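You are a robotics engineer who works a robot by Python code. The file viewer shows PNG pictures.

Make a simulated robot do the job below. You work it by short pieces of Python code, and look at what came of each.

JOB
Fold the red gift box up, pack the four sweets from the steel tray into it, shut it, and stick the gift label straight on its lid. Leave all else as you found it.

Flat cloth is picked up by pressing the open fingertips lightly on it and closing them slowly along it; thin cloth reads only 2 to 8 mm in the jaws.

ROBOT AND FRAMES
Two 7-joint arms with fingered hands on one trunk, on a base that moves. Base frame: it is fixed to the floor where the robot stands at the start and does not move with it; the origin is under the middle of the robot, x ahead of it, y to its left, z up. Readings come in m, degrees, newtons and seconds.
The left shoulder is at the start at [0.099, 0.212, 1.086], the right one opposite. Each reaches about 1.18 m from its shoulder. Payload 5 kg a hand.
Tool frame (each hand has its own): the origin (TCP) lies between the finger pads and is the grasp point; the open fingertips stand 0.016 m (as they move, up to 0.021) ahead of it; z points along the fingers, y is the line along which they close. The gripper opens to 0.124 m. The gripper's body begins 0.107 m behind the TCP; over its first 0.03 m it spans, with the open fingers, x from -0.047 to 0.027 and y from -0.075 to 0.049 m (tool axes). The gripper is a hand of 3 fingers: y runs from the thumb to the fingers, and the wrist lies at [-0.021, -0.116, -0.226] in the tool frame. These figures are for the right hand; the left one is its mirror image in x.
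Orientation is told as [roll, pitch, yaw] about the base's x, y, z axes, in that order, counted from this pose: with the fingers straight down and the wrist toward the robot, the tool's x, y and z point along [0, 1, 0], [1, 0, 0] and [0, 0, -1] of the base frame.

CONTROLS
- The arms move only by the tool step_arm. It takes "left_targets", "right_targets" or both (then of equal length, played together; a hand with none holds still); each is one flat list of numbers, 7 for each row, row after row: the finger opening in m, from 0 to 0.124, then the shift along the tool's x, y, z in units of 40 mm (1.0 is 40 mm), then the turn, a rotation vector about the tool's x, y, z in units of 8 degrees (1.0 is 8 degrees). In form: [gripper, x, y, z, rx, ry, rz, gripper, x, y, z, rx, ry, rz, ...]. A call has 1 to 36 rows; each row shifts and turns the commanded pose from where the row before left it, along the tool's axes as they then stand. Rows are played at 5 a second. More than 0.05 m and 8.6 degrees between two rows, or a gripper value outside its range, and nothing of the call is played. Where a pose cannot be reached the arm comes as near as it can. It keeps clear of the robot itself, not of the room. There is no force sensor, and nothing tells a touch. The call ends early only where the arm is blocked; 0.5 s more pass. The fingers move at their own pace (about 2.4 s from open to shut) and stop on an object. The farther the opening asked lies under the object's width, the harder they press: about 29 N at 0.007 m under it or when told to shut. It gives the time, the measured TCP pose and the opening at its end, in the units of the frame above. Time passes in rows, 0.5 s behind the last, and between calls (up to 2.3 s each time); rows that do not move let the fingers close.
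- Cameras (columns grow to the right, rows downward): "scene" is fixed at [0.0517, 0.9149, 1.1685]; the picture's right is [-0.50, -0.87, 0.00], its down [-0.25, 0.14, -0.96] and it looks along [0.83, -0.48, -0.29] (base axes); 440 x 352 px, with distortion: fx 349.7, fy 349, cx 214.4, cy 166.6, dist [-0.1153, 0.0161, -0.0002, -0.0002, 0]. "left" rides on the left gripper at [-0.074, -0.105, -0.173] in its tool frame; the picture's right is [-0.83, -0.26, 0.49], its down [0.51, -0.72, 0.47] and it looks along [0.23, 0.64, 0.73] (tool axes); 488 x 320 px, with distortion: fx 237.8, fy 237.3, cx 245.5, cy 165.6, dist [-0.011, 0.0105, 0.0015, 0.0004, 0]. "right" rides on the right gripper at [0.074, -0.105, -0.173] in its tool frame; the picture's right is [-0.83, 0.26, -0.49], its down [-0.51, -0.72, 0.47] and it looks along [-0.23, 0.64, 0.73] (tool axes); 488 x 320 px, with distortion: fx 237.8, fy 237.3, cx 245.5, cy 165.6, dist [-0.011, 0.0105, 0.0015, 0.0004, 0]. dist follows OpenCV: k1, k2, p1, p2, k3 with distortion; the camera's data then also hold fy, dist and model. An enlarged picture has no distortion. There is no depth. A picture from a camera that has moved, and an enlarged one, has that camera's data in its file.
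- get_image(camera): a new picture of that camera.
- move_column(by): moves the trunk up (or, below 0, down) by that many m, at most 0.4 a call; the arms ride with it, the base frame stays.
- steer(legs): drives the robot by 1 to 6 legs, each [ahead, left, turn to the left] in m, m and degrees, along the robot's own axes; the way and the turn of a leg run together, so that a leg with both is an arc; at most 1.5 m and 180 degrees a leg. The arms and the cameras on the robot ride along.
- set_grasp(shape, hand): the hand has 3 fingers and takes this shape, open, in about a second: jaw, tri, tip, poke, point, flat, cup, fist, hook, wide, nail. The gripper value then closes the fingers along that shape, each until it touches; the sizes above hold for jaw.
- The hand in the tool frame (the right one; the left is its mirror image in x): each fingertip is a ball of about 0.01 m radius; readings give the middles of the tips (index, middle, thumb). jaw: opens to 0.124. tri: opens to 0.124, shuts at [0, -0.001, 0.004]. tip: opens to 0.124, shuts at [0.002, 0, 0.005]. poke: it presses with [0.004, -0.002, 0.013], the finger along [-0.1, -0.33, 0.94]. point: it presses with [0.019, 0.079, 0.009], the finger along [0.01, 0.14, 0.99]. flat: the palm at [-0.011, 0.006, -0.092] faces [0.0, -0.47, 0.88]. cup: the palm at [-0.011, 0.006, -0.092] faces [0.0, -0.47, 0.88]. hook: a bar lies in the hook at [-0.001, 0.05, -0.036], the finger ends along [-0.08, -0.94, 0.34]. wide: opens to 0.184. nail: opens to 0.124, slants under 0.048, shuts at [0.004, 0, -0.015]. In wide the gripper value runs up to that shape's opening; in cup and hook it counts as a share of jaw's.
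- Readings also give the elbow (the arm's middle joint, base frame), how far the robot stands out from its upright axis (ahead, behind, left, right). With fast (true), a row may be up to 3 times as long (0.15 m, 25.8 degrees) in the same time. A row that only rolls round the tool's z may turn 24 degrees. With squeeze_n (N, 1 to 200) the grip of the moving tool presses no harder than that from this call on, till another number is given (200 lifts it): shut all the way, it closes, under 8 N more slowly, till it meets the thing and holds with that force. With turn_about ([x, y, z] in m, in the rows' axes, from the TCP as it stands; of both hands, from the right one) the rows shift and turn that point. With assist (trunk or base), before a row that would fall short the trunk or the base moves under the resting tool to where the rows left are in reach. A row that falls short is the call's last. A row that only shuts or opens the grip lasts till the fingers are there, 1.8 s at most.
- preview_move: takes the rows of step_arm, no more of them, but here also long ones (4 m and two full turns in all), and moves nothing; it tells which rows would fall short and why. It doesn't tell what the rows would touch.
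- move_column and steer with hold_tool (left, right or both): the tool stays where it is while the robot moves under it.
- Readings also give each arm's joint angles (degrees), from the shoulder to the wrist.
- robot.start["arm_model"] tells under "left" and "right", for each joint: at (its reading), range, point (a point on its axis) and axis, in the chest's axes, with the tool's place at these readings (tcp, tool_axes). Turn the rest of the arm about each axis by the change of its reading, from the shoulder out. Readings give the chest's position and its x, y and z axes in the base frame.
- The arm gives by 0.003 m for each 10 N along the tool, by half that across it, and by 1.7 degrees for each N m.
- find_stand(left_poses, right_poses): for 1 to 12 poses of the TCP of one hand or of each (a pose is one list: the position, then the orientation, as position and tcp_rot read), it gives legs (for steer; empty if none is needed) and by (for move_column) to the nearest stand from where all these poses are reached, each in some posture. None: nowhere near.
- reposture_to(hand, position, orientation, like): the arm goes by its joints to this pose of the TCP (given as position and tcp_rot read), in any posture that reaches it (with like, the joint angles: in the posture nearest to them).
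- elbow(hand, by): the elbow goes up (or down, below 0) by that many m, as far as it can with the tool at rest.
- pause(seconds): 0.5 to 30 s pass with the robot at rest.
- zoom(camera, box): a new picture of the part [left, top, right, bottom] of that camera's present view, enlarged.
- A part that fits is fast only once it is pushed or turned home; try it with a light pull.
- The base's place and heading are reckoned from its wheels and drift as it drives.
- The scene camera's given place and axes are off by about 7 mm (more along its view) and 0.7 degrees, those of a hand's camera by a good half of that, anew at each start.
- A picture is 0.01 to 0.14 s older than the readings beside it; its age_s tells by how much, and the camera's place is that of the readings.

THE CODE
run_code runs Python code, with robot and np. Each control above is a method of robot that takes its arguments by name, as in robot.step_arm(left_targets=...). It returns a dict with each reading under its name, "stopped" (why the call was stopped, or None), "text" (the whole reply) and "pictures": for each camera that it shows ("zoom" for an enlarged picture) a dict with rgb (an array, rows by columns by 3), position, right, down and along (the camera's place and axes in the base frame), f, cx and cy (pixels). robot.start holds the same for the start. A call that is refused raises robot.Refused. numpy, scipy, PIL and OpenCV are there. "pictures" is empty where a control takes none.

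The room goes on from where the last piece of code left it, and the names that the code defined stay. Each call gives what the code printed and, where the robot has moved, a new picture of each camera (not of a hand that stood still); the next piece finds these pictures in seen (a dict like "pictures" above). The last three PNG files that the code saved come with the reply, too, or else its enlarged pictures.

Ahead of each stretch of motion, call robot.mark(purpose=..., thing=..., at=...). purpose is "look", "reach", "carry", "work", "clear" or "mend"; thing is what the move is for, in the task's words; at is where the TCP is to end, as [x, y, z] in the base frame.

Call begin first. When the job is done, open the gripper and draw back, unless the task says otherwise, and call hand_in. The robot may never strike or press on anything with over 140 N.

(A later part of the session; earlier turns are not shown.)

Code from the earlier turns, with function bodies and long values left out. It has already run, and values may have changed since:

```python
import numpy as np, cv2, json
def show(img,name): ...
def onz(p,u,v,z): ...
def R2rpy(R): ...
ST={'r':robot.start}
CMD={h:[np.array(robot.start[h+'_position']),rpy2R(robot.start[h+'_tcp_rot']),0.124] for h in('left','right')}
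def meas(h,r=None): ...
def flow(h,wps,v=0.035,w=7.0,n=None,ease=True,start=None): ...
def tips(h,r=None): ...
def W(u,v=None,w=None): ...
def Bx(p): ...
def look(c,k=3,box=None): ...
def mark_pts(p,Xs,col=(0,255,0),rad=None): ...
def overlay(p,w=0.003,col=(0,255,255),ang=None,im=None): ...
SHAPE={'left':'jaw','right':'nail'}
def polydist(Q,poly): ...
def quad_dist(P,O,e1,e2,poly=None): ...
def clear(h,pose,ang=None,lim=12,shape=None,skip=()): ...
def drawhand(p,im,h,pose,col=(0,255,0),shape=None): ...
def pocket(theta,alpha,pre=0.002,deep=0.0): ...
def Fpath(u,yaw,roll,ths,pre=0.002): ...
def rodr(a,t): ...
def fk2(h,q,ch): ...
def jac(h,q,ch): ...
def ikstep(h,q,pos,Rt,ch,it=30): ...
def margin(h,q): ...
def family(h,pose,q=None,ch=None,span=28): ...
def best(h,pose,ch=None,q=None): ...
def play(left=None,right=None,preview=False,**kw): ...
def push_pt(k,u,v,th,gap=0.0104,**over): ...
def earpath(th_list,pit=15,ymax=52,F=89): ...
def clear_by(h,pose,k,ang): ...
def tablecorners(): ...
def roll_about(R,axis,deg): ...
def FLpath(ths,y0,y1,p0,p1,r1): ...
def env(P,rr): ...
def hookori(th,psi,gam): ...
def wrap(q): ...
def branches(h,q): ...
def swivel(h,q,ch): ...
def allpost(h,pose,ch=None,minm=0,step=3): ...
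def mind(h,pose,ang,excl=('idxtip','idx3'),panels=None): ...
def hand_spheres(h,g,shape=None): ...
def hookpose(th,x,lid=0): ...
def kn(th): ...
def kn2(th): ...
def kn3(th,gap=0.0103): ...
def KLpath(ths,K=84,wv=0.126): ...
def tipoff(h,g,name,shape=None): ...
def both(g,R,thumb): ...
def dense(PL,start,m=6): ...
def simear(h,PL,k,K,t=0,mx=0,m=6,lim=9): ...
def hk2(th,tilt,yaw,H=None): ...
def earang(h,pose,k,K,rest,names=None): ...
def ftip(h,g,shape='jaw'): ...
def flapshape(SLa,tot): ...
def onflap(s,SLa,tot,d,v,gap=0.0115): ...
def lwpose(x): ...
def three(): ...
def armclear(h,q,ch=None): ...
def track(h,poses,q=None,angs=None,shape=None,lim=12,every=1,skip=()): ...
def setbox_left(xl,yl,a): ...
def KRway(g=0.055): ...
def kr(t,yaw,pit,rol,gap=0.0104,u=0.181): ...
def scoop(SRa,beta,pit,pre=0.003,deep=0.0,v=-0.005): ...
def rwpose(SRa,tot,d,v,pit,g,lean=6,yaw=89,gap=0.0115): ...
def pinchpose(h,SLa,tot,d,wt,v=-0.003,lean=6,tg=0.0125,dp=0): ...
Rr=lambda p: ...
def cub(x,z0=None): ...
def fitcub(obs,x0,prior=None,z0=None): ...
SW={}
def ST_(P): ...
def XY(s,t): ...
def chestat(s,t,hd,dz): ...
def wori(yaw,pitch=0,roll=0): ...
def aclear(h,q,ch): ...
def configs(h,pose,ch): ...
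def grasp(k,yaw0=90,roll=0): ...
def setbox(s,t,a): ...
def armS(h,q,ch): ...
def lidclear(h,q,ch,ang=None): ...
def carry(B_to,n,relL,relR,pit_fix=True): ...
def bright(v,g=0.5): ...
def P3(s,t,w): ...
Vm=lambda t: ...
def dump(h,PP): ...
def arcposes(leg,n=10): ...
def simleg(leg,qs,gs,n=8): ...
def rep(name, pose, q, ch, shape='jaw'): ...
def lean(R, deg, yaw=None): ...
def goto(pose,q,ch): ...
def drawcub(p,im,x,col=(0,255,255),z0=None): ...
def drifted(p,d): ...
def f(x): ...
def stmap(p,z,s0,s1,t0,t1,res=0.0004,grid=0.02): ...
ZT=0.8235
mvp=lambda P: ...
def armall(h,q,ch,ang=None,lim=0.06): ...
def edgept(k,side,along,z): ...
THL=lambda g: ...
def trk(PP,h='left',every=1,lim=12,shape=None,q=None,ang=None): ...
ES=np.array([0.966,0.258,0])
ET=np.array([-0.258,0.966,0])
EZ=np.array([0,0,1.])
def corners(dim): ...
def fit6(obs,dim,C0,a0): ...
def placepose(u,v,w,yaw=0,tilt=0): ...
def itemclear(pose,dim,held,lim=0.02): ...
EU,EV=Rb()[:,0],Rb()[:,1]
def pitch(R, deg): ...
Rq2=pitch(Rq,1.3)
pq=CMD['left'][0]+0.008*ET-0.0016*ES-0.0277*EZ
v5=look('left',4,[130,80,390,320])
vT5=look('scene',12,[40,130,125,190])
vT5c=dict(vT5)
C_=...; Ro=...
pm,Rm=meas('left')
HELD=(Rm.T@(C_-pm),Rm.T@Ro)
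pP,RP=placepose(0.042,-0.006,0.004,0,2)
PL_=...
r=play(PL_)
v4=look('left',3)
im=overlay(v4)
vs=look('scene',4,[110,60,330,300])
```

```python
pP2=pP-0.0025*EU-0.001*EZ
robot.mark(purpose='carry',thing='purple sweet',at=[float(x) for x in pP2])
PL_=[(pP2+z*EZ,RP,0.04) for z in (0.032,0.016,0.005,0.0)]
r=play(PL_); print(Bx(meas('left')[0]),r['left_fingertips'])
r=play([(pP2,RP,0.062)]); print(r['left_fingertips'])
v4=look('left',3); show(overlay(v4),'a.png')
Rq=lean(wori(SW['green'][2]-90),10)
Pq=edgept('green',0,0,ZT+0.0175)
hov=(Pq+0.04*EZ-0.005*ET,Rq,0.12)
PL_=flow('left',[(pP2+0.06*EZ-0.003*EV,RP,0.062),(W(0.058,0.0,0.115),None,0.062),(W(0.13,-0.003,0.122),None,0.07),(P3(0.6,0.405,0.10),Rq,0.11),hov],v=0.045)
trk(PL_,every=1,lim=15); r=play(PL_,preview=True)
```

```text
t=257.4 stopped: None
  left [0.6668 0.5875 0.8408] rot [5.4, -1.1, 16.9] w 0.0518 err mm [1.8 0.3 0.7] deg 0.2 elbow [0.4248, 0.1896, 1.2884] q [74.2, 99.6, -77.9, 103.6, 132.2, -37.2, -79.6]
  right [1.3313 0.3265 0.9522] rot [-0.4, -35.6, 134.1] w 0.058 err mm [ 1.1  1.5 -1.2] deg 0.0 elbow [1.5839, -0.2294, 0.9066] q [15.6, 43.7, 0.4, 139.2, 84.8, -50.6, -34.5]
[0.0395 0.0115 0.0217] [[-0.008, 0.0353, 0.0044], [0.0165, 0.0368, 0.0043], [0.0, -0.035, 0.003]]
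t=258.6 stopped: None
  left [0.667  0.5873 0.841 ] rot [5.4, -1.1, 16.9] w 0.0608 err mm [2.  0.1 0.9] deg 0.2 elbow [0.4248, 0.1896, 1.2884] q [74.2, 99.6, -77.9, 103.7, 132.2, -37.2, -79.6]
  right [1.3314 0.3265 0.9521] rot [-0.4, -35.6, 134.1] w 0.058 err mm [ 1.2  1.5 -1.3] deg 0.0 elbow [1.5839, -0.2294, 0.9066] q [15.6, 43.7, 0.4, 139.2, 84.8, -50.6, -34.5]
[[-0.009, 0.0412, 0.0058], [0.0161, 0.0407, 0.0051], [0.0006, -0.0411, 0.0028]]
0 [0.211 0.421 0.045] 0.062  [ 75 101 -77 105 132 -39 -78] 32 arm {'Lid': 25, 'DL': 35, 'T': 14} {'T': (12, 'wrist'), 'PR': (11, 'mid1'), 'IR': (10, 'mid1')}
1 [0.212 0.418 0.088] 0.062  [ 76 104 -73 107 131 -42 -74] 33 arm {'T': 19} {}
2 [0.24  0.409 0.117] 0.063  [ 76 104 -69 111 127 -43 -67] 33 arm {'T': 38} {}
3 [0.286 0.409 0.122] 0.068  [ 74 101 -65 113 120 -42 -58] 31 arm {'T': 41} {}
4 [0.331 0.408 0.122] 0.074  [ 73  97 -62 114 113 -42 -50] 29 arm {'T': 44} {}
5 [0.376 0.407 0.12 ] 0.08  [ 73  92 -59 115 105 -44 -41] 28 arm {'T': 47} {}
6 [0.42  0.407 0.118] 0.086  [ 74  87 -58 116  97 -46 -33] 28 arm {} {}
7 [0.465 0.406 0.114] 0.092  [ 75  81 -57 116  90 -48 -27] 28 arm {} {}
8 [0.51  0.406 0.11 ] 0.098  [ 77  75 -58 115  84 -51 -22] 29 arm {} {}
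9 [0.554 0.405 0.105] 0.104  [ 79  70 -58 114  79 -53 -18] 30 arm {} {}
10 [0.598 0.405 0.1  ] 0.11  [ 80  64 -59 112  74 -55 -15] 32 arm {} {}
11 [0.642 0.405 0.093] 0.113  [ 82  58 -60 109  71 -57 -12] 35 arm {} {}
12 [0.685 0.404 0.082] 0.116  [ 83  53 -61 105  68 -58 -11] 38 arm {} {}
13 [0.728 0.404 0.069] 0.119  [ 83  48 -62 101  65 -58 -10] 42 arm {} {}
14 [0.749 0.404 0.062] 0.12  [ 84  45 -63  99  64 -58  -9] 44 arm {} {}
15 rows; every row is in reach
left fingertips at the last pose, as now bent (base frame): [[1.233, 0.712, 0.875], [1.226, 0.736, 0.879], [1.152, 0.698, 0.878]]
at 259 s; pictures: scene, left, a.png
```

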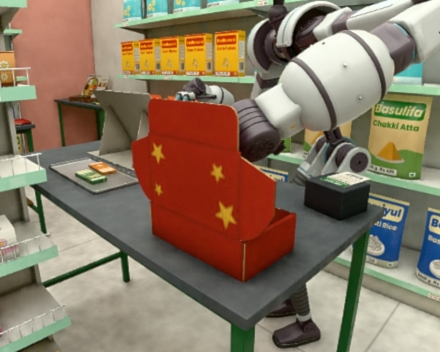

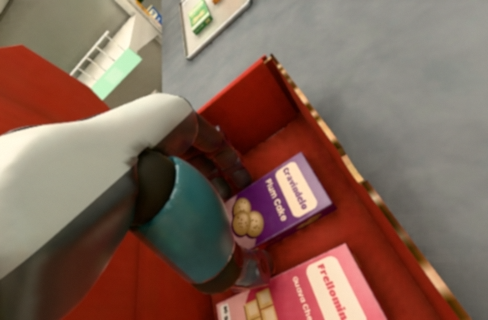

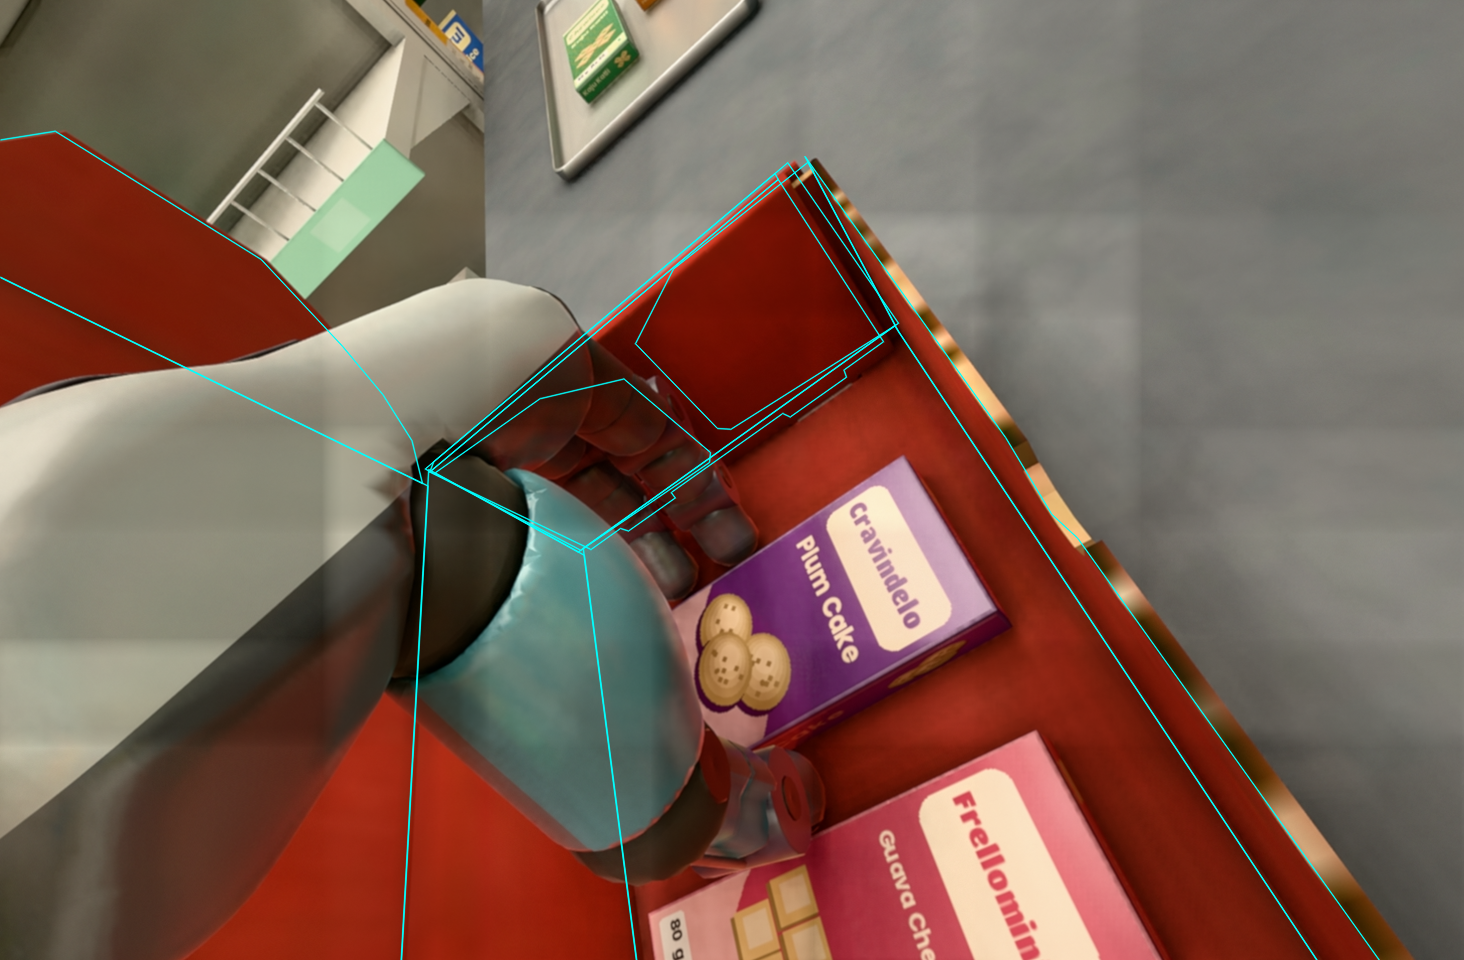

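```python
Rq=lean(wori(SW['green'][2]-90),6.5)
Pq=edgept('green',0,-0.006,ZT+0.0175)
hov=(Pq+0.035*EZ,Rq,0.124)
PL_=flow('left',[(pP2+0.06*EZ-0.003*EV,RP,0.062),(W(0.056,0.0,0.116),None,0.062),(W(0.13,-0.003,0.123),None,0.07),(P3(0.6,0.405,0.10),Rq,0.115),hov],v=0.045)
robot.mark(purpose='reach',thing='green sweet',at=[float(x) for x in Pq])
r=play(PL_)
r=robot.set_grasp(shape='wide',hand='left'); ST['r']=r; CMD['left'][2]=0.184; print(r['left_width'],r['left_fingertips'],r['left_shape'])
v5=look('left',3); im=mark_pts(v5,tips('left'),rad=0.01)
for k in('green','orange'): drawcub(v5,im,SW[k])
show(im,'a.png')
vT5=look('scene',9,[40,120,150,205]); im=mark_pts(vT5,tips('left'),rad=0.01)
for k in('green','orange'): drawcub(vT5,im,SW[k])
show(im,'b.png')
```

```text
t=262.1 stopped: None
  left [1.1919 0.7069 0.877 ] rot [6.4, 0.2, 16.0] w 0.1163 err mm [ 1.9 -1.1  1. ] deg 0.3 elbow [0.6928, 0.4637, 1.0788] q [85.8, 45.3, -64.7, 97.3, 69.0, -57.7, -10.0]
  right [1.3313 0.3265 0.9523] rot [-0.4, -35.6, 134.1] w 0.058 err mm [ 1.1  1.5 -1.1] deg 0.0 elbow [1.5849, -0.2231, 0.8998] q [15.9, 43.8, 0.5, 139.4, 84.8, -50.7, -34.1]
0.1758 [[-0.0091, 0.1008, -0.0185], [0.0159, 0.0983, -0.016], [-0.0004, -0.102, -0.0178]] wide
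at 263 s; pictures: scene, left, a.png, b.png
```

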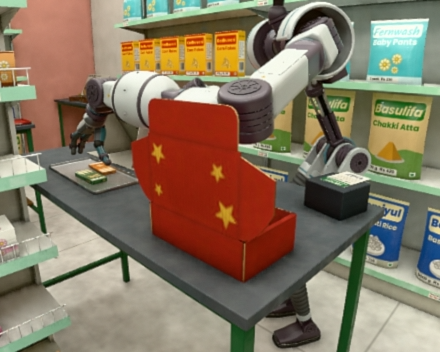

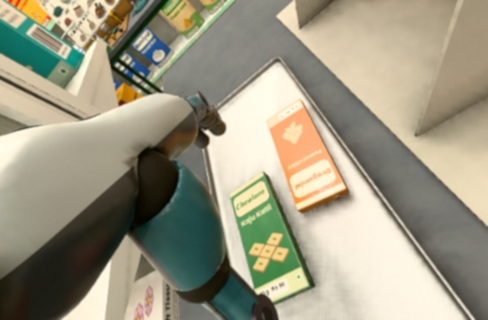

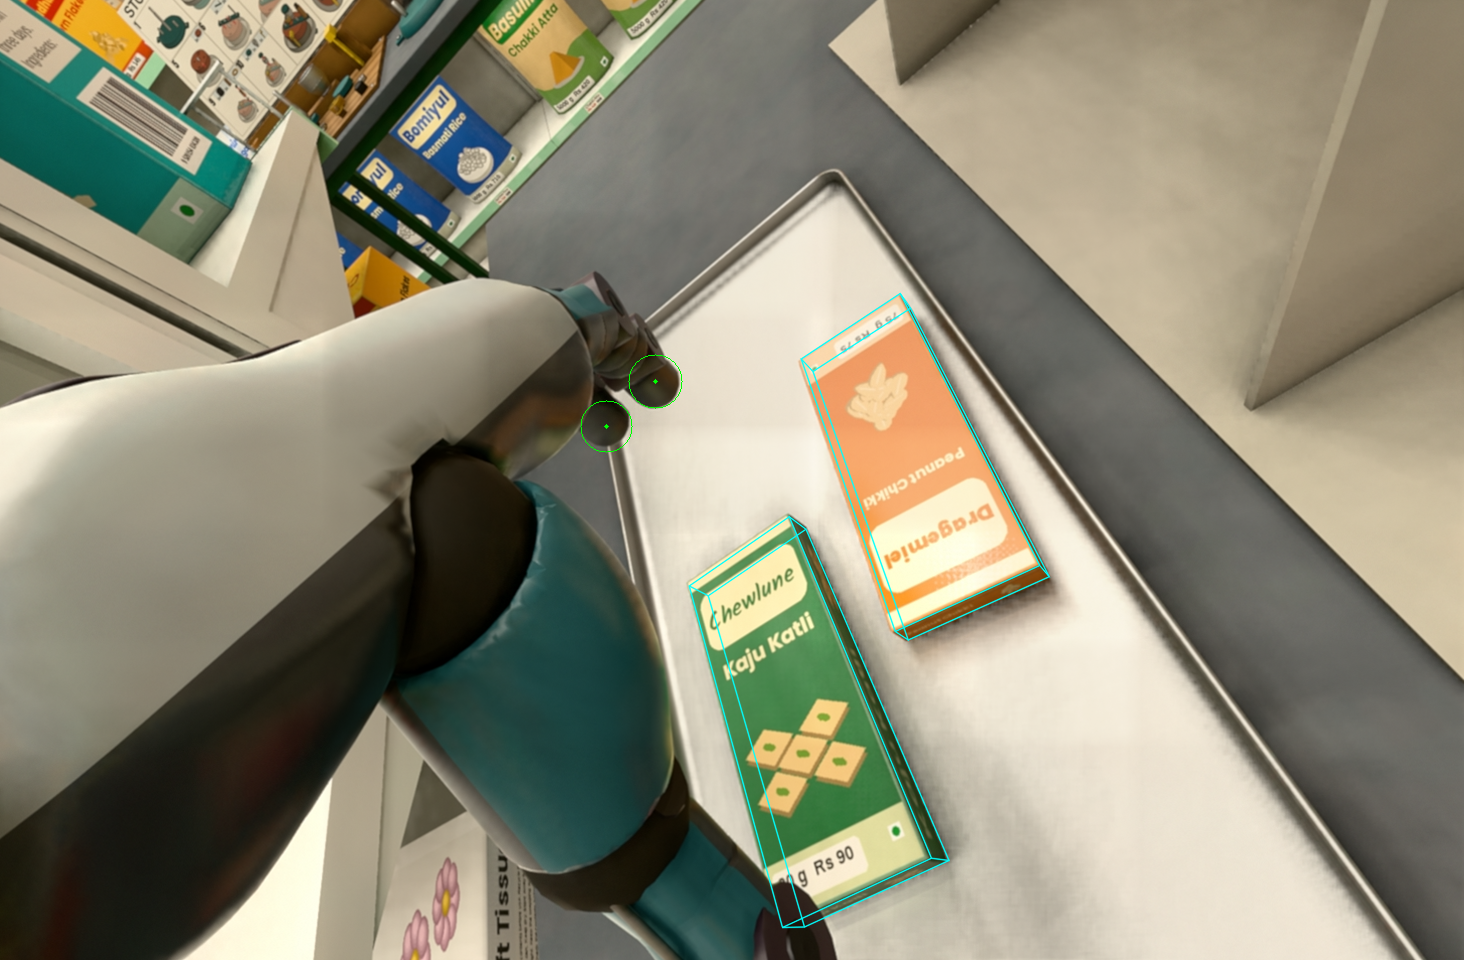

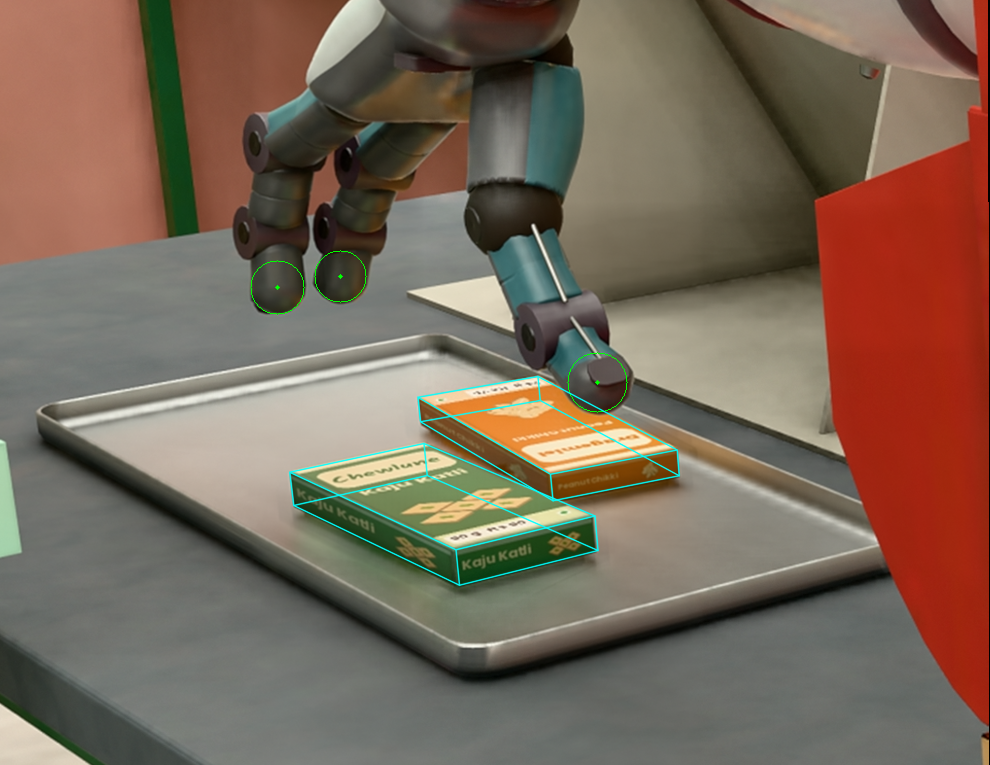

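```python
pq=Pq-0.0018*ES+0.0012*ET
PL_=[(pq+z*EZ,Rq,g) for z,g in ((0.031,0.165),(0.024,0.154),(0.016,0.144),(0.009,0.138),(0.004,0.136))]
r=play(PL_); print(r['left_fingertips'],ST_(tips('left')),tips('left')[:,2])
vT5=look('scene',9,[40,120,150,205]); im=mark_pts(vT5,tips('left'),rad=0.01); show(im,'b.png')
```

```text
t=264.6 stopped: None
  left [1.1902 0.7086 0.8459] rot [6.6, 0.0, 15.8] w 0.1389 err mm [ 2.3 -0.1  0.9] deg 0.1 elbow [0.6935, 0.4587, 1.0636] q [83.5, 45.0, -65.0, 96.0, 67.9, -55.2, -11.3]
  right [1.3313 0.3265 0.9522] rot [-0.4, -35.6, 134.1] w 0.058 err mm [ 1.1  1.5 -1.2] deg 0.0 elbow [1.5849, -0.2231, 0.8998] q [15.9, 43.8, 0.5, 139.4, 84.8, -50.7, -34.1]
[[-0.0087, 0.0757, 0.0013], [0.0155, 0.0773, 0.0019], [0.0007, -0.0811, -0.0035]] [[0.8255 0.3964]
 [0.8267 0.4205]
 [0.6686 0.4028]] [0.8436 0.8458 0.8495]
at 265 s; pictures: scene, left, b.png
```

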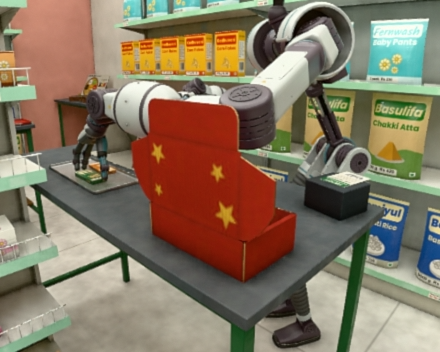

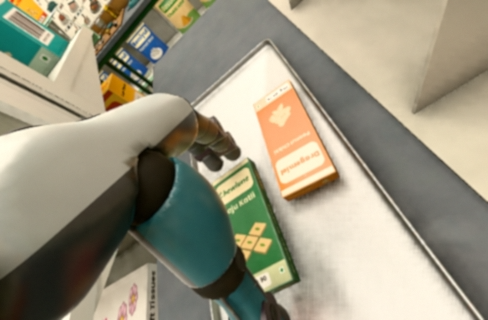

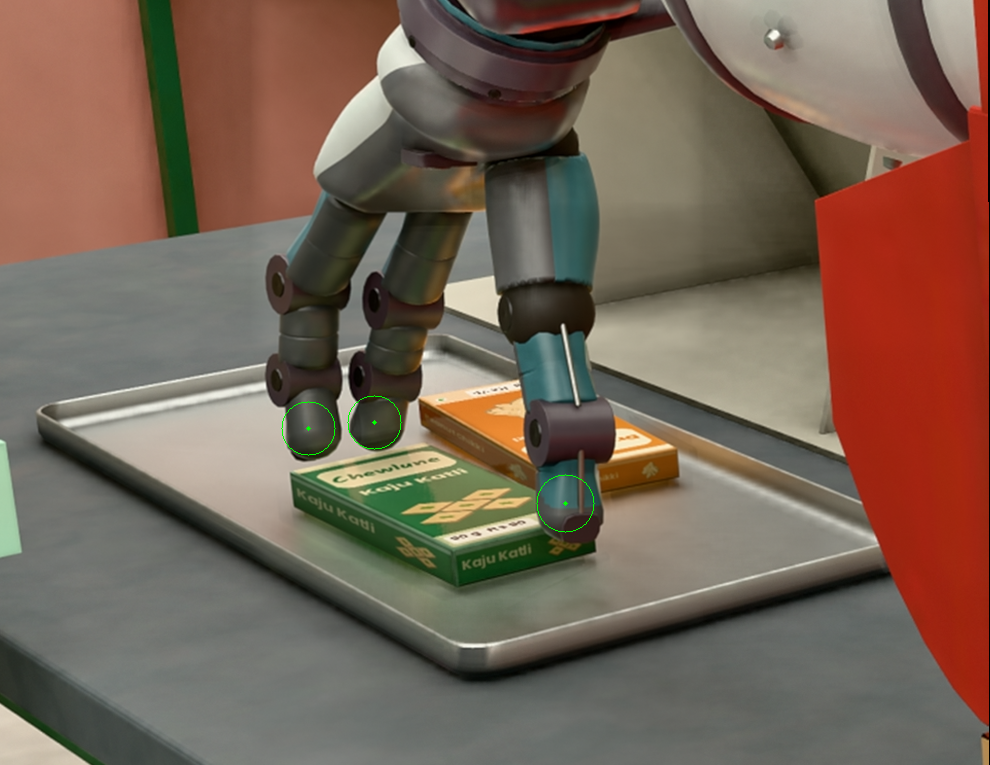

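```python
Rq2=pitch(Rq,1.0); pq2=pq-0.0012*EZ+0.001*ES
r=play([(pq2+0.001*EZ,Rq2,0.134),(pq2,Rq2,0.128),(pq2,Rq2,0.108)],squeeze_n=15); print(r['left_fingertips'],tips('left')[:,2])
robot.mark(purpose='carry',thing='green sweet',at=[float(x) for x in W(0.0,0.022,0.033)])
PL_=[(pq2+z*EZ,Rq2,0.108) for z in (0.004,0.012,0.024,0.034)]
r=play(PL_); print(r['left_fingertips'])
v5=look('left',4,[130,80,390,320]); show(v5['rgb'],'a.png')
vT5=look('scene',12,[50,135,135,195]); show(vT5['rgb'],'b.png')
```

```text
t=266.4 stopped: None
  left [1.1898 0.7089 0.842 ] rot [6.6, -1.0, 15.6] w 0.113 err mm [ 0.9 -0.1  2.2] deg 0.1 elbow [0.6928, 0.4552, 1.063] q [82.8, 45.2, -64.7, 95.9, 68.0, -53.8, -12.0]
  right [1.3314 0.3265 0.9522] rot [-0.4, -35.6, 134.1] w 0.058 err mm [ 1.2  1.5 -1.2] deg 0.0 elbow [1.5849, -0.2231, 0.8998] q [15.9, 43.8, 0.5, 139.4, 84.8, -50.7, -34.1]
[[-0.0084, 0.0701, 0.0042], [0.0146, 0.0696, 0.0039], [0.0002, -0.0707, 0.0017]] [0.8381 0.841  0.8391]
t=267.7 stopped: None
  left [1.19   0.7075 0.8755] rot [6.6, -1.0, 15.6] w 0.1162 err mm [ 1.1 -1.5  1.7] deg 0.1 elbow [0.69, 0.456, 1.0739] q [84.5, 45.7, -63.5, 97.4, 69.2, -56.4, -11.2]
  right [1.3314 0.3265 0.9521] rot [-0.4, -35.6, 134.1] w 0.058 err mm [ 1.2  1.5 -1.3] deg 0.0 elbow [1.5849, -0.2231, 0.8998] q [15.9, 43.8, 0.5, 139.4, 84.8, -50.7, -34.1]
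[[-0.0086, 0.0689, 0.0038], [0.0152, 0.0689, 0.0053], [-0.0002, -0.0706, 0.0033]]
at 268 s; pictures: scene, left, a.png, b.png
```

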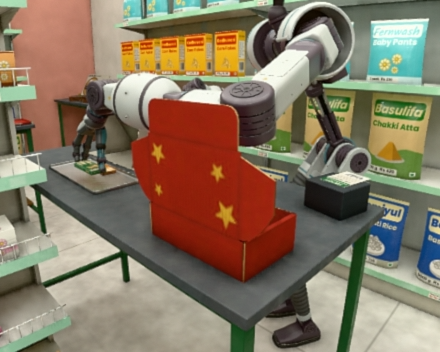

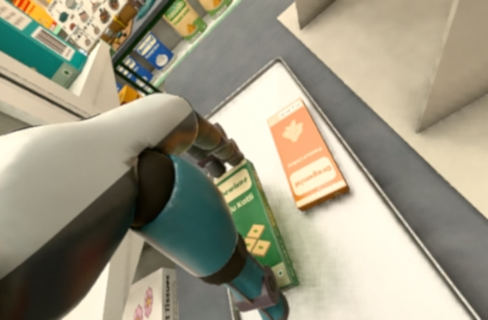

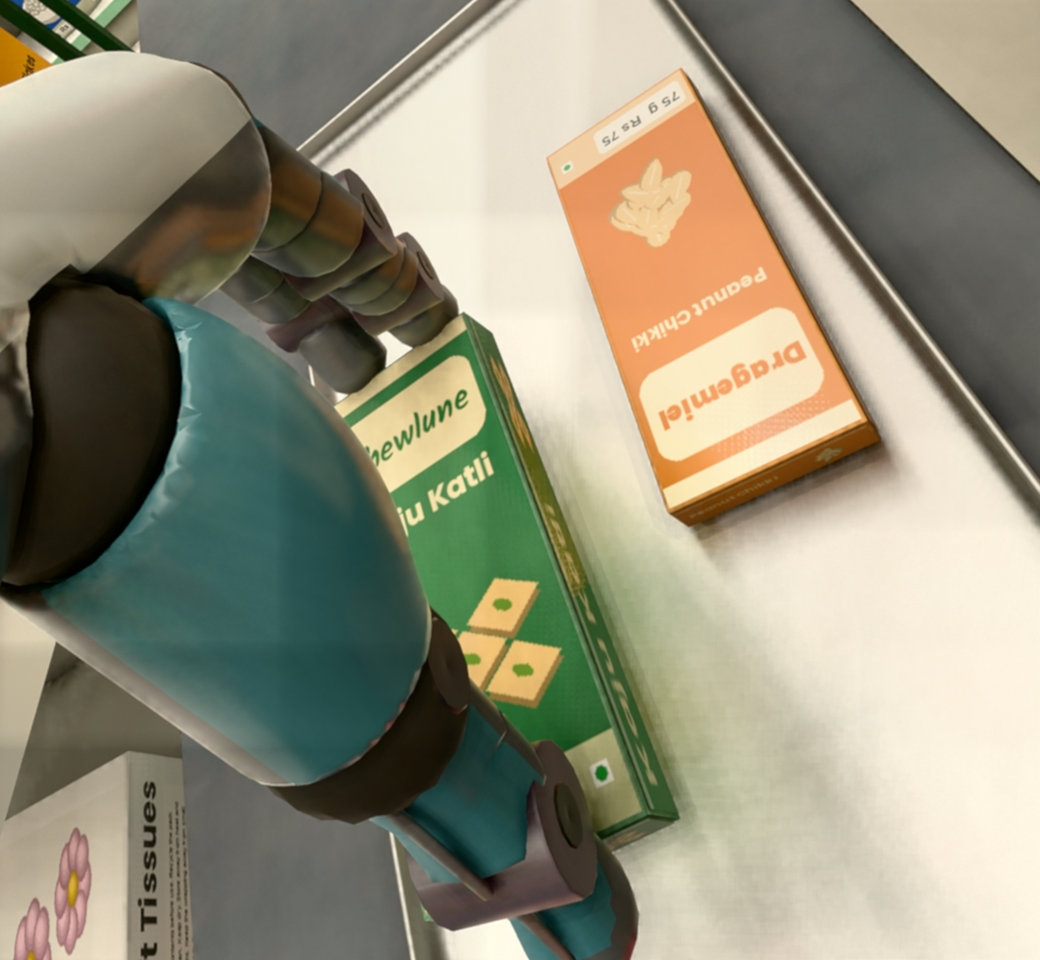

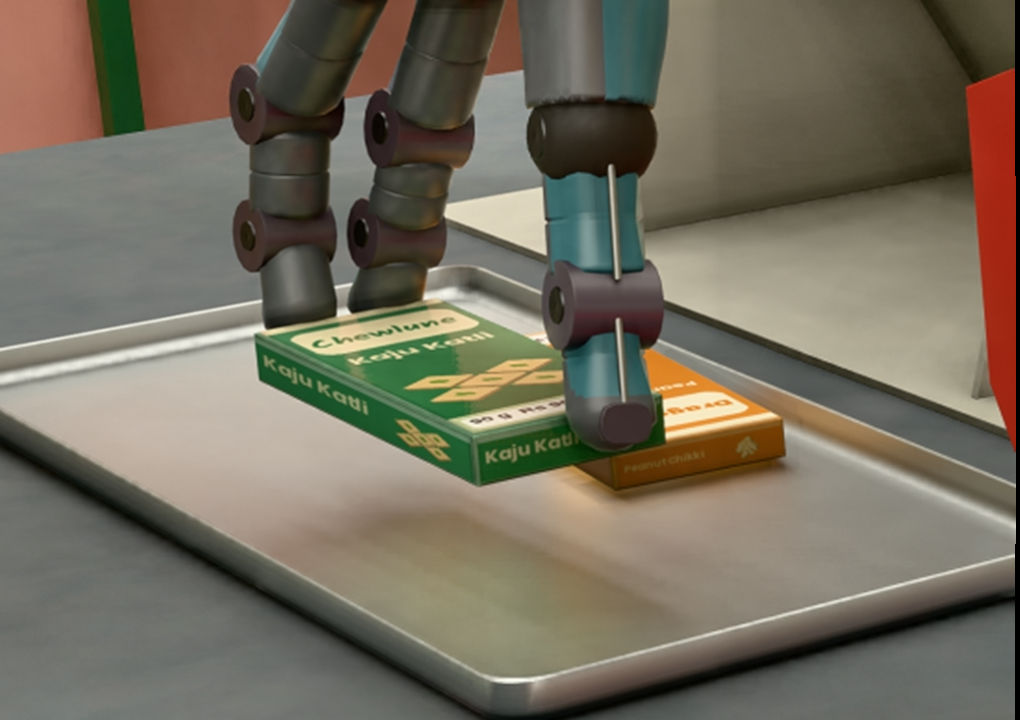

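```python
vT5c=dict(vT5); vT5c['cx']+=6; vT5c['cy']+=5
C_,Ro=fit6([(v5,1,463,313),(v5,0,648,815),(v5,4,679,818),(vT5c,2,255,334),(vT5c,6,258,380),(vT5c,3,474,438),(vT5c,7,477,487),(vT5c,1,440,300),(vT5c,4,665,443)],SW['green'][3:],[1.19,0.715,0.857],16)
pm,Rm=meas('left'); HELD=(Rm.T@(C_-pm),Rm.T@Ro); print(HELD[0])
print('purple in box',[Bx(onz(v4,a,b,0.8191+0.003+0.012+0.001)) for a,b in((904,456),(999,610))],'pink',[Bx(onz(v4,a,b,0.8191+0.003+0.0106+0.001)) for a,b in((1035,730),(648,914))])
SHAPE['left']='jaw'
pP,RP=placepose(0.003,0.028,0.0165,0,2)
print(Bx(pP),R2rpy(RP),R2rpy(Rm))
for g in (0.124,0.134): print(clear('left',(pP,RP,g),lim=25))
PL_=flow('left',[(P3(0.68,0.405,0.092),None,0.108),(P3(0.55,0.408,0.118),RP,0.108),(P3(0.40,0.41,0.128),RP,0.108),(W(0.075,0.005,0.128),RP,0.108),(W(0.015,0.014,0.108),RP,0.108),(pP+0.04*EZ-0.002*EU,RP,0.108)],v=0.04)
trk([(p[0],p[1],0.124) for p in PL_],lim=18); print([itemclear(p,SW['green'][3:],HELD) for p in PL_]); r=play(PL_,preview=True)
```

```text
fit [ 1.187   0.7153  0.8563  0.0396 -0.9068 15.1385] [ 0.7 -1.5  0.4 -0.1 -0.2  1.  -0.1  0.7  1.7 -0.5 -1.   0.1  0.5 -0.9 -3.1 -0.1  0.8  0.9  0.  -0.3]
[ 0.0061 -0.0011  0.02  ]
purple in box [array([ 0.0676, -0.0588,  0.016 ]), array([ 0.0124, -0.0604,  0.016 ])] pink [array([-0.0153, -0.0541,  0.0146]), array([-0.0156,  0.0604,  0.0146])]
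[0.0042 0.019  0.0354] [ 8.5677 -0.109  16.3401] [ 6.6 -1.  15.6]
{'table': (20, 'idxtip'), 'B': (17, 'idxtip'), 'Lid': (22, 'wrist'), 'DL': (25, 'wrist'), 'T': (15, 'wrist'), 'IR': (24, 'mid2')}
{'table': (20, 'idxtip'), 'B': (17, 'idxtip'), 'KR': (24, 'mid2'), 'Lid': (22, 'wrist'), 'DL': (25, 'wrist'), 'T': (15, 'wrist'), 'IR': (19, 'mid2')}
0 [0.732 0.404 0.066] 0.124  [ 84  48 -63  99  70 -57 -11] 44 arm {} {}
1 [0.699 0.405 0.085] 0.124  [ 84  52 -62 103  73 -57 -12] 41 arm {} {}
2 [0.664 0.405 0.097] 0.124  [ 84  56 -61 106  75 -57 -13] 38 arm {} {}
3 [0.626 0.406 0.106] 0.124  [ 83  61 -60 109  76 -57 -14] 35 arm {} {}
4 [0.588 0.407 0.113] 0.124  [ 82  65 -59 111  79 -56 -16] 32 arm {} {}
5 [0.55  0.408 0.118] 0.124  [ 80  70 -58 113  81 -54 -18] 30 arm {} {}
6 [0.512 0.408 0.122] 0.124  [ 79  75 -58 115  85 -52 -21] 29 arm {} {}
7 [0.474 0.409 0.125] 0.124  [ 77  80 -57 116  89 -50 -25] 28 arm {} {}
8 [0.436 0.409 0.127] 0.124  [ 76  85 -57 116  94 -48 -30] 27 arm {} {}
9 [0.398 0.41  0.128] 0.124  [ 74  90 -58 116  99 -45 -36] 27 arm {} {}
10 [0.359 0.411 0.128] 0.124  [ 73  94 -59 116 105 -43 -43] 28 arm {} {}
11 [0.32  0.412 0.128] 0.124  [ 73  98 -61 115 112 -42 -51] 28 arm {} {}
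12 [0.282 0.413 0.128] 0.124  [ 73 102 -63 114 118 -41 -58] 30 arm {} {}
13 [0.245 0.416 0.128] 0.124  [ 74 105 -66 112 124 -42 -66] 32 arm {'T': 48} {}
14 [0.205 0.421 0.118] 0.124  [ 75 107 -70 109 129 -42 -74] 34 arm {'T': 39} {}
15 [0.181 0.426 0.096] 0.124  [ 75 106 -73 106 133 -42 -80] 31 arm {'T': 26} {}
16 [0.175 0.429 0.075] 0.124  [ 75 105 -75 105 134 -41 -82] 30 arm {'Lid': 47, 'T': 19} {'T': (17, 'wrist')}
[{}, {}, {}, {}, {}, {}, {}, {}, {}, {}, {}, {}, {}, {}, {}, {}, {}]
17 rows; every row is in reach
left fingertips at the last pose, as now bent (base frame): [[0.699, 0.596, 0.889], [0.692, 0.619, 0.892], [0.562, 0.565, 0.891]]
at 268 s; pictures: scene
```

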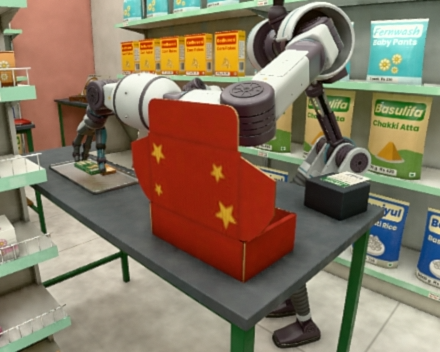

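```python
pP2=pP-0.002*EU-0.0012*EZ
PL_=PL_[:-1]+[(pP2+z*EZ,RP,0.108) for z in (0.038,0.02,0.008,0.002,0.0)]
r=play(PL_); print(Bx(meas('left')[0]),r['left_fingertips'])
v4=look('left',3); show(overlay(v4),'a.png')
```

```text
t=272.2 stopped: None
  left [0.6313 0.5855 0.8514] rot [8.2, -0.1, 16.1] w 0.1085 err mm [ 2.5  1.  -1.9] deg 0.4 elbow [0.4183, 0.1723, 1.2977] q [76.3, 102.5, -79.9, 103.1, 134.3, -38.0, -85.3]
  right [1.3314 0.3264 0.9522] rot [-0.4, -35.6, 134.1] w 0.058 err mm [ 1.2  1.4 -1.2] deg 0.0 elbow [1.5854, -0.2238, 0.9013] q [15.8, 43.7, 0.5, 139.3, 84.8, -50.7, -34.3]
[0.0048 0.0193 0.0323] [[-0.0079, 0.0638, 0.005], [0.0158, 0.0626, 0.0049], [0.0008, -0.0657, 0.0035]]
at 272 s; pictures: scene, left, a.png
```

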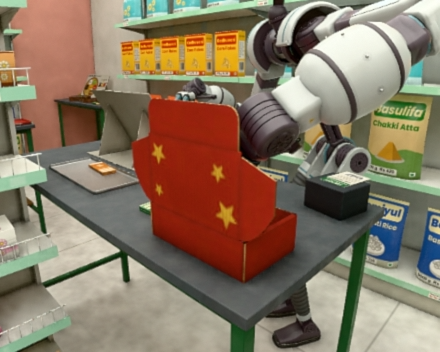

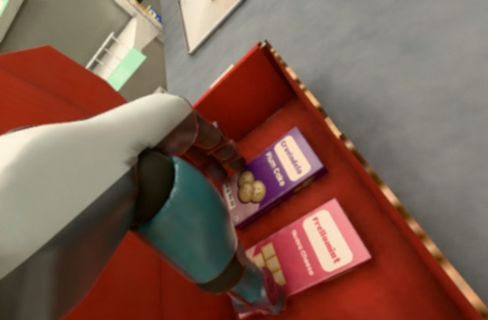

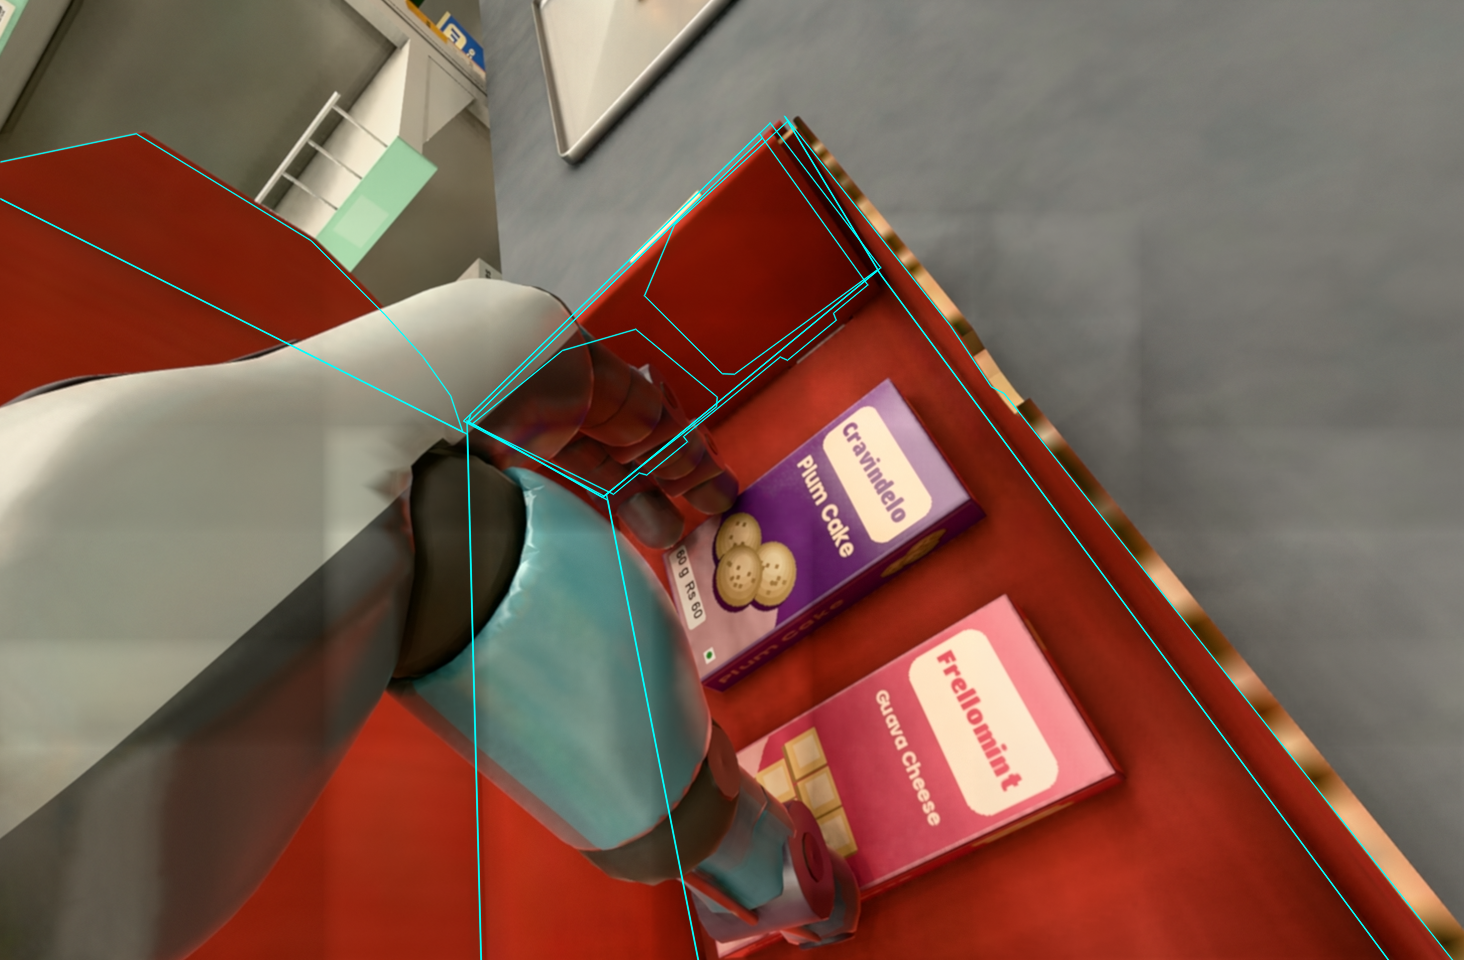

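```python
vs=look('scene',8,[110,170,200,250]); show(vs['rgb'],'a.png')
vR=look('right',5,[60,20,260,160]); show(vR['rgb'],'b.png')
vs3=look('scene',3); show(overlay(vs3),'c.png')
```

```text
at 272 s; pictures: a.png, b.png, c.png
```

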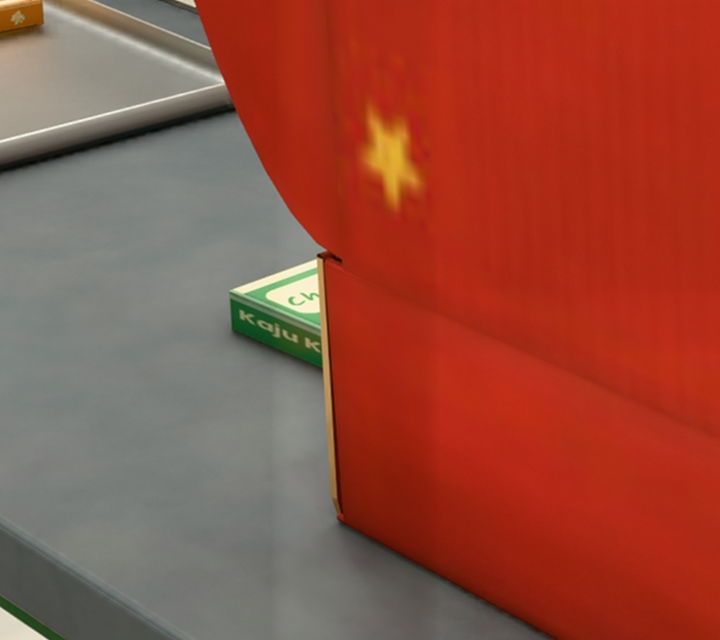

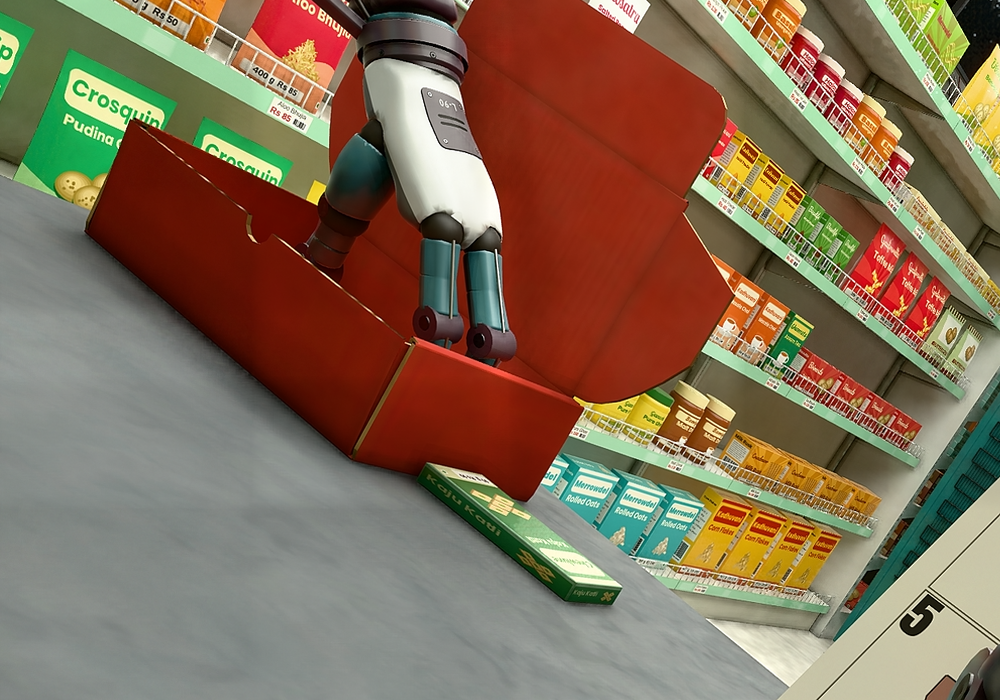

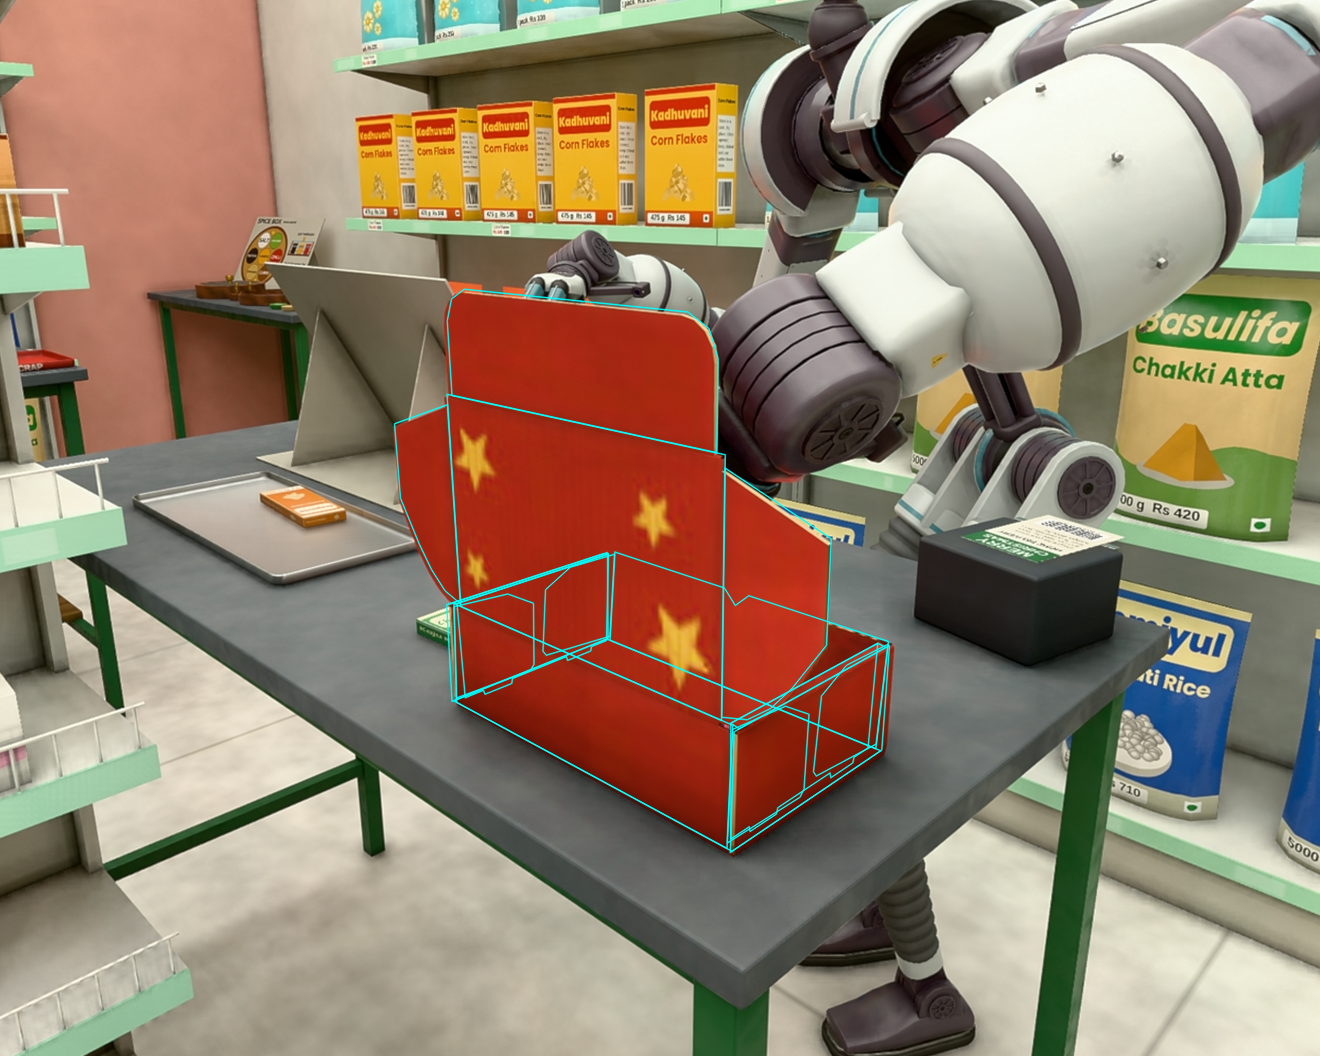

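```python
vRc=dict(vR); vRc['cx']-=2.5; vRc['cy']+=5
x,e=fitcub([(vRc,0,426,462),(vRc,4,417,482),(vRc,1,577,586),(vRc,5,566,601),(vRc,2,622,587),(vRc,6,612,605),(vs,2,231,291),(vs,6,233,331)],np.r_[W(0.23,0.02,0)[:2],16,SW['green'][3:]],prior=SW['green'][3:],z0=0.8195)
print(x,e); print(Bx(cub(x,0.8195)[:4])); print(ST_(x[:2]))
show(drawcub(vRc,vR['rgb'].copy(),x,z0=0.8195),'a.png'); GR=x.copy()
```

```text
[ 0.8156  0.6148 18.774   0.1252  0.0477  0.0141] 4.0
[[ 0.1288 -0.0299  0.0145]
 [ 0.2538 -0.0236  0.0145]
 [ 0.2514  0.024   0.0145]
 [ 0.1264  0.0177  0.0145]]
[0.3636 0.4098]
at 272 s; pictures: a.png
```

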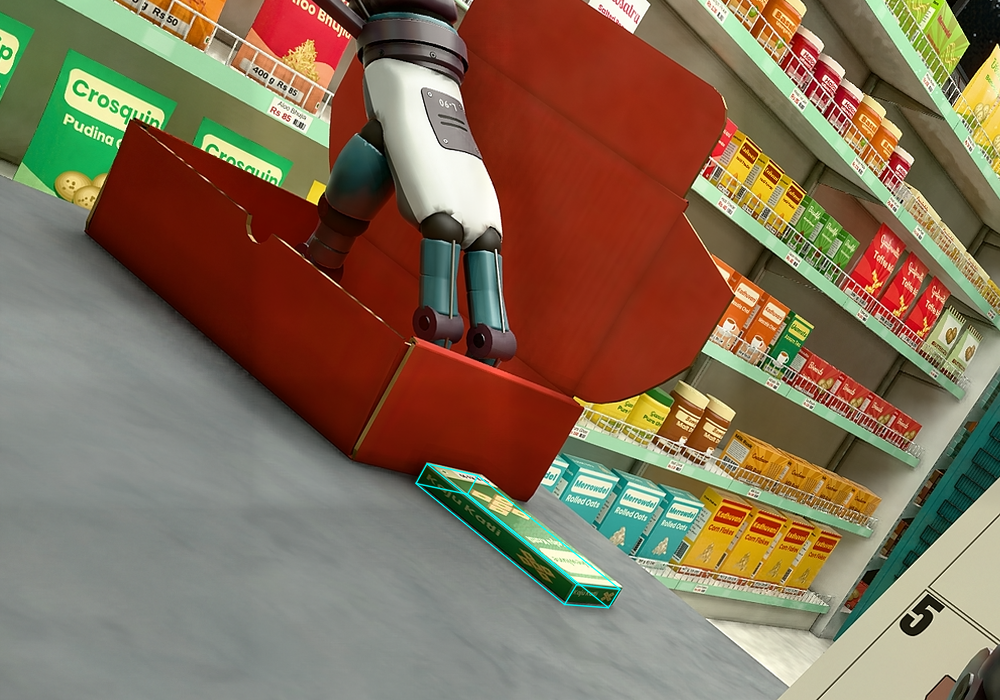

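```python
Rq=pitch(wori(SW['orange'][2]-90),1.2)
Pq=edgept('orange',0,-0.001,ZT+0.0135)-0.002*ES+0.001*ET
hov=(Pq+0.014*EZ,Rq,0.142)
p0=CMD['left'][0]
PL_=flow('left',[(p0+0.05*EZ-0.004*EV,None,0.11),(W(0.018,0.008,0.115),None,0.112),(W(0.09,0.0,0.123),None,0.116),(P3(0.6,0.375,0.10),Rq,0.14),(hov[0]-0.05*ES+0.018*ET+0.03*EZ,Rq,0.142),hov],v=0.045)
trk([(p[0],p[1],min(p[2],0.135)) for p in PL_],every=1,lim=15); r=play(PL_,preview=True)
```

```text
0 [0.175 0.427 0.056] 0.109  [ 77 104 -78 104 133 -39 -83] 30 arm {'Lid': 36, 'DL': 40, 'T': 19} {}
1 [0.179 0.423 0.099] 0.111  [ 77 107 -74 107 132 -42 -79] 32 arm {'T': 31} {}
2 [0.208 0.415 0.119] 0.113  [ 76 107 -71 110 128 -42 -73] 33 arm {'T': 44} {}
3 [0.254 0.412 0.123] 0.116  [ 74 104 -66 113 122 -41 -64] 31 arm {'T': 49} {}
4 [0.297 0.408 0.123] 0.118  [ 73 100 -63 114 117 -42 -57] 29 arm {'T': 49} {}
5 [0.34  0.403 0.122] 0.121  [ 72  96 -60 115 111 -44 -50] 29 arm {'T': 48} {}
6 [0.382 0.399 0.12 ] 0.124  [ 73  91 -58 115 106 -46 -43] 28 arm {'T': 46} {}
7 [0.425 0.395 0.117] 0.127  [ 74  86 -56 115 102 -49 -38] 29 arm {} {}
8 [0.467 0.39  0.113] 0.13  [ 75  80 -56 114  98 -52 -33] 30 arm {} {}
9 [0.51  0.385 0.11 ] 0.134  [ 77  75 -56 113  95 -54 -30] 31 arm {} {}
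10 [0.552 0.381 0.105] 0.135  [ 78  69 -57 111  92 -57 -27] 33 arm {} {}
11 [0.594 0.376 0.101] 0.135  [ 80  64 -58 109  90 -58 -25] 35 arm {} {}
12 [0.636 0.371 0.095] 0.135  [ 81  59 -59 106  87 -59 -22] 37 arm {} {}
13 [0.678 0.367 0.087] 0.135  [ 83  54 -60 104  84 -60 -20] 40 arm {} {}
14 [0.72  0.362 0.076] 0.135  [ 84  49 -61 101  81 -60 -18] 43 arm {} {}
15 [0.759 0.355 0.063] 0.135  [ 84  44 -63  98  78 -59 -16] 45 arm {} {}
16 [0.795 0.343 0.044] 0.135  [ 84  40 -64  95  75 -58 -15] 48 arm {} {}
17 [0.812 0.336 0.032] 0.135  [ 84  38 -65  94  74 -58 -14] 50 arm {} {}
18 rows; every row is in reach
left fingertips at the last pose, as now bent (base frame): [[1.334, 0.661, 0.848], [1.329, 0.685, 0.848], [1.205, 0.648, 0.846]]
at 272 s; pictures: scene
```

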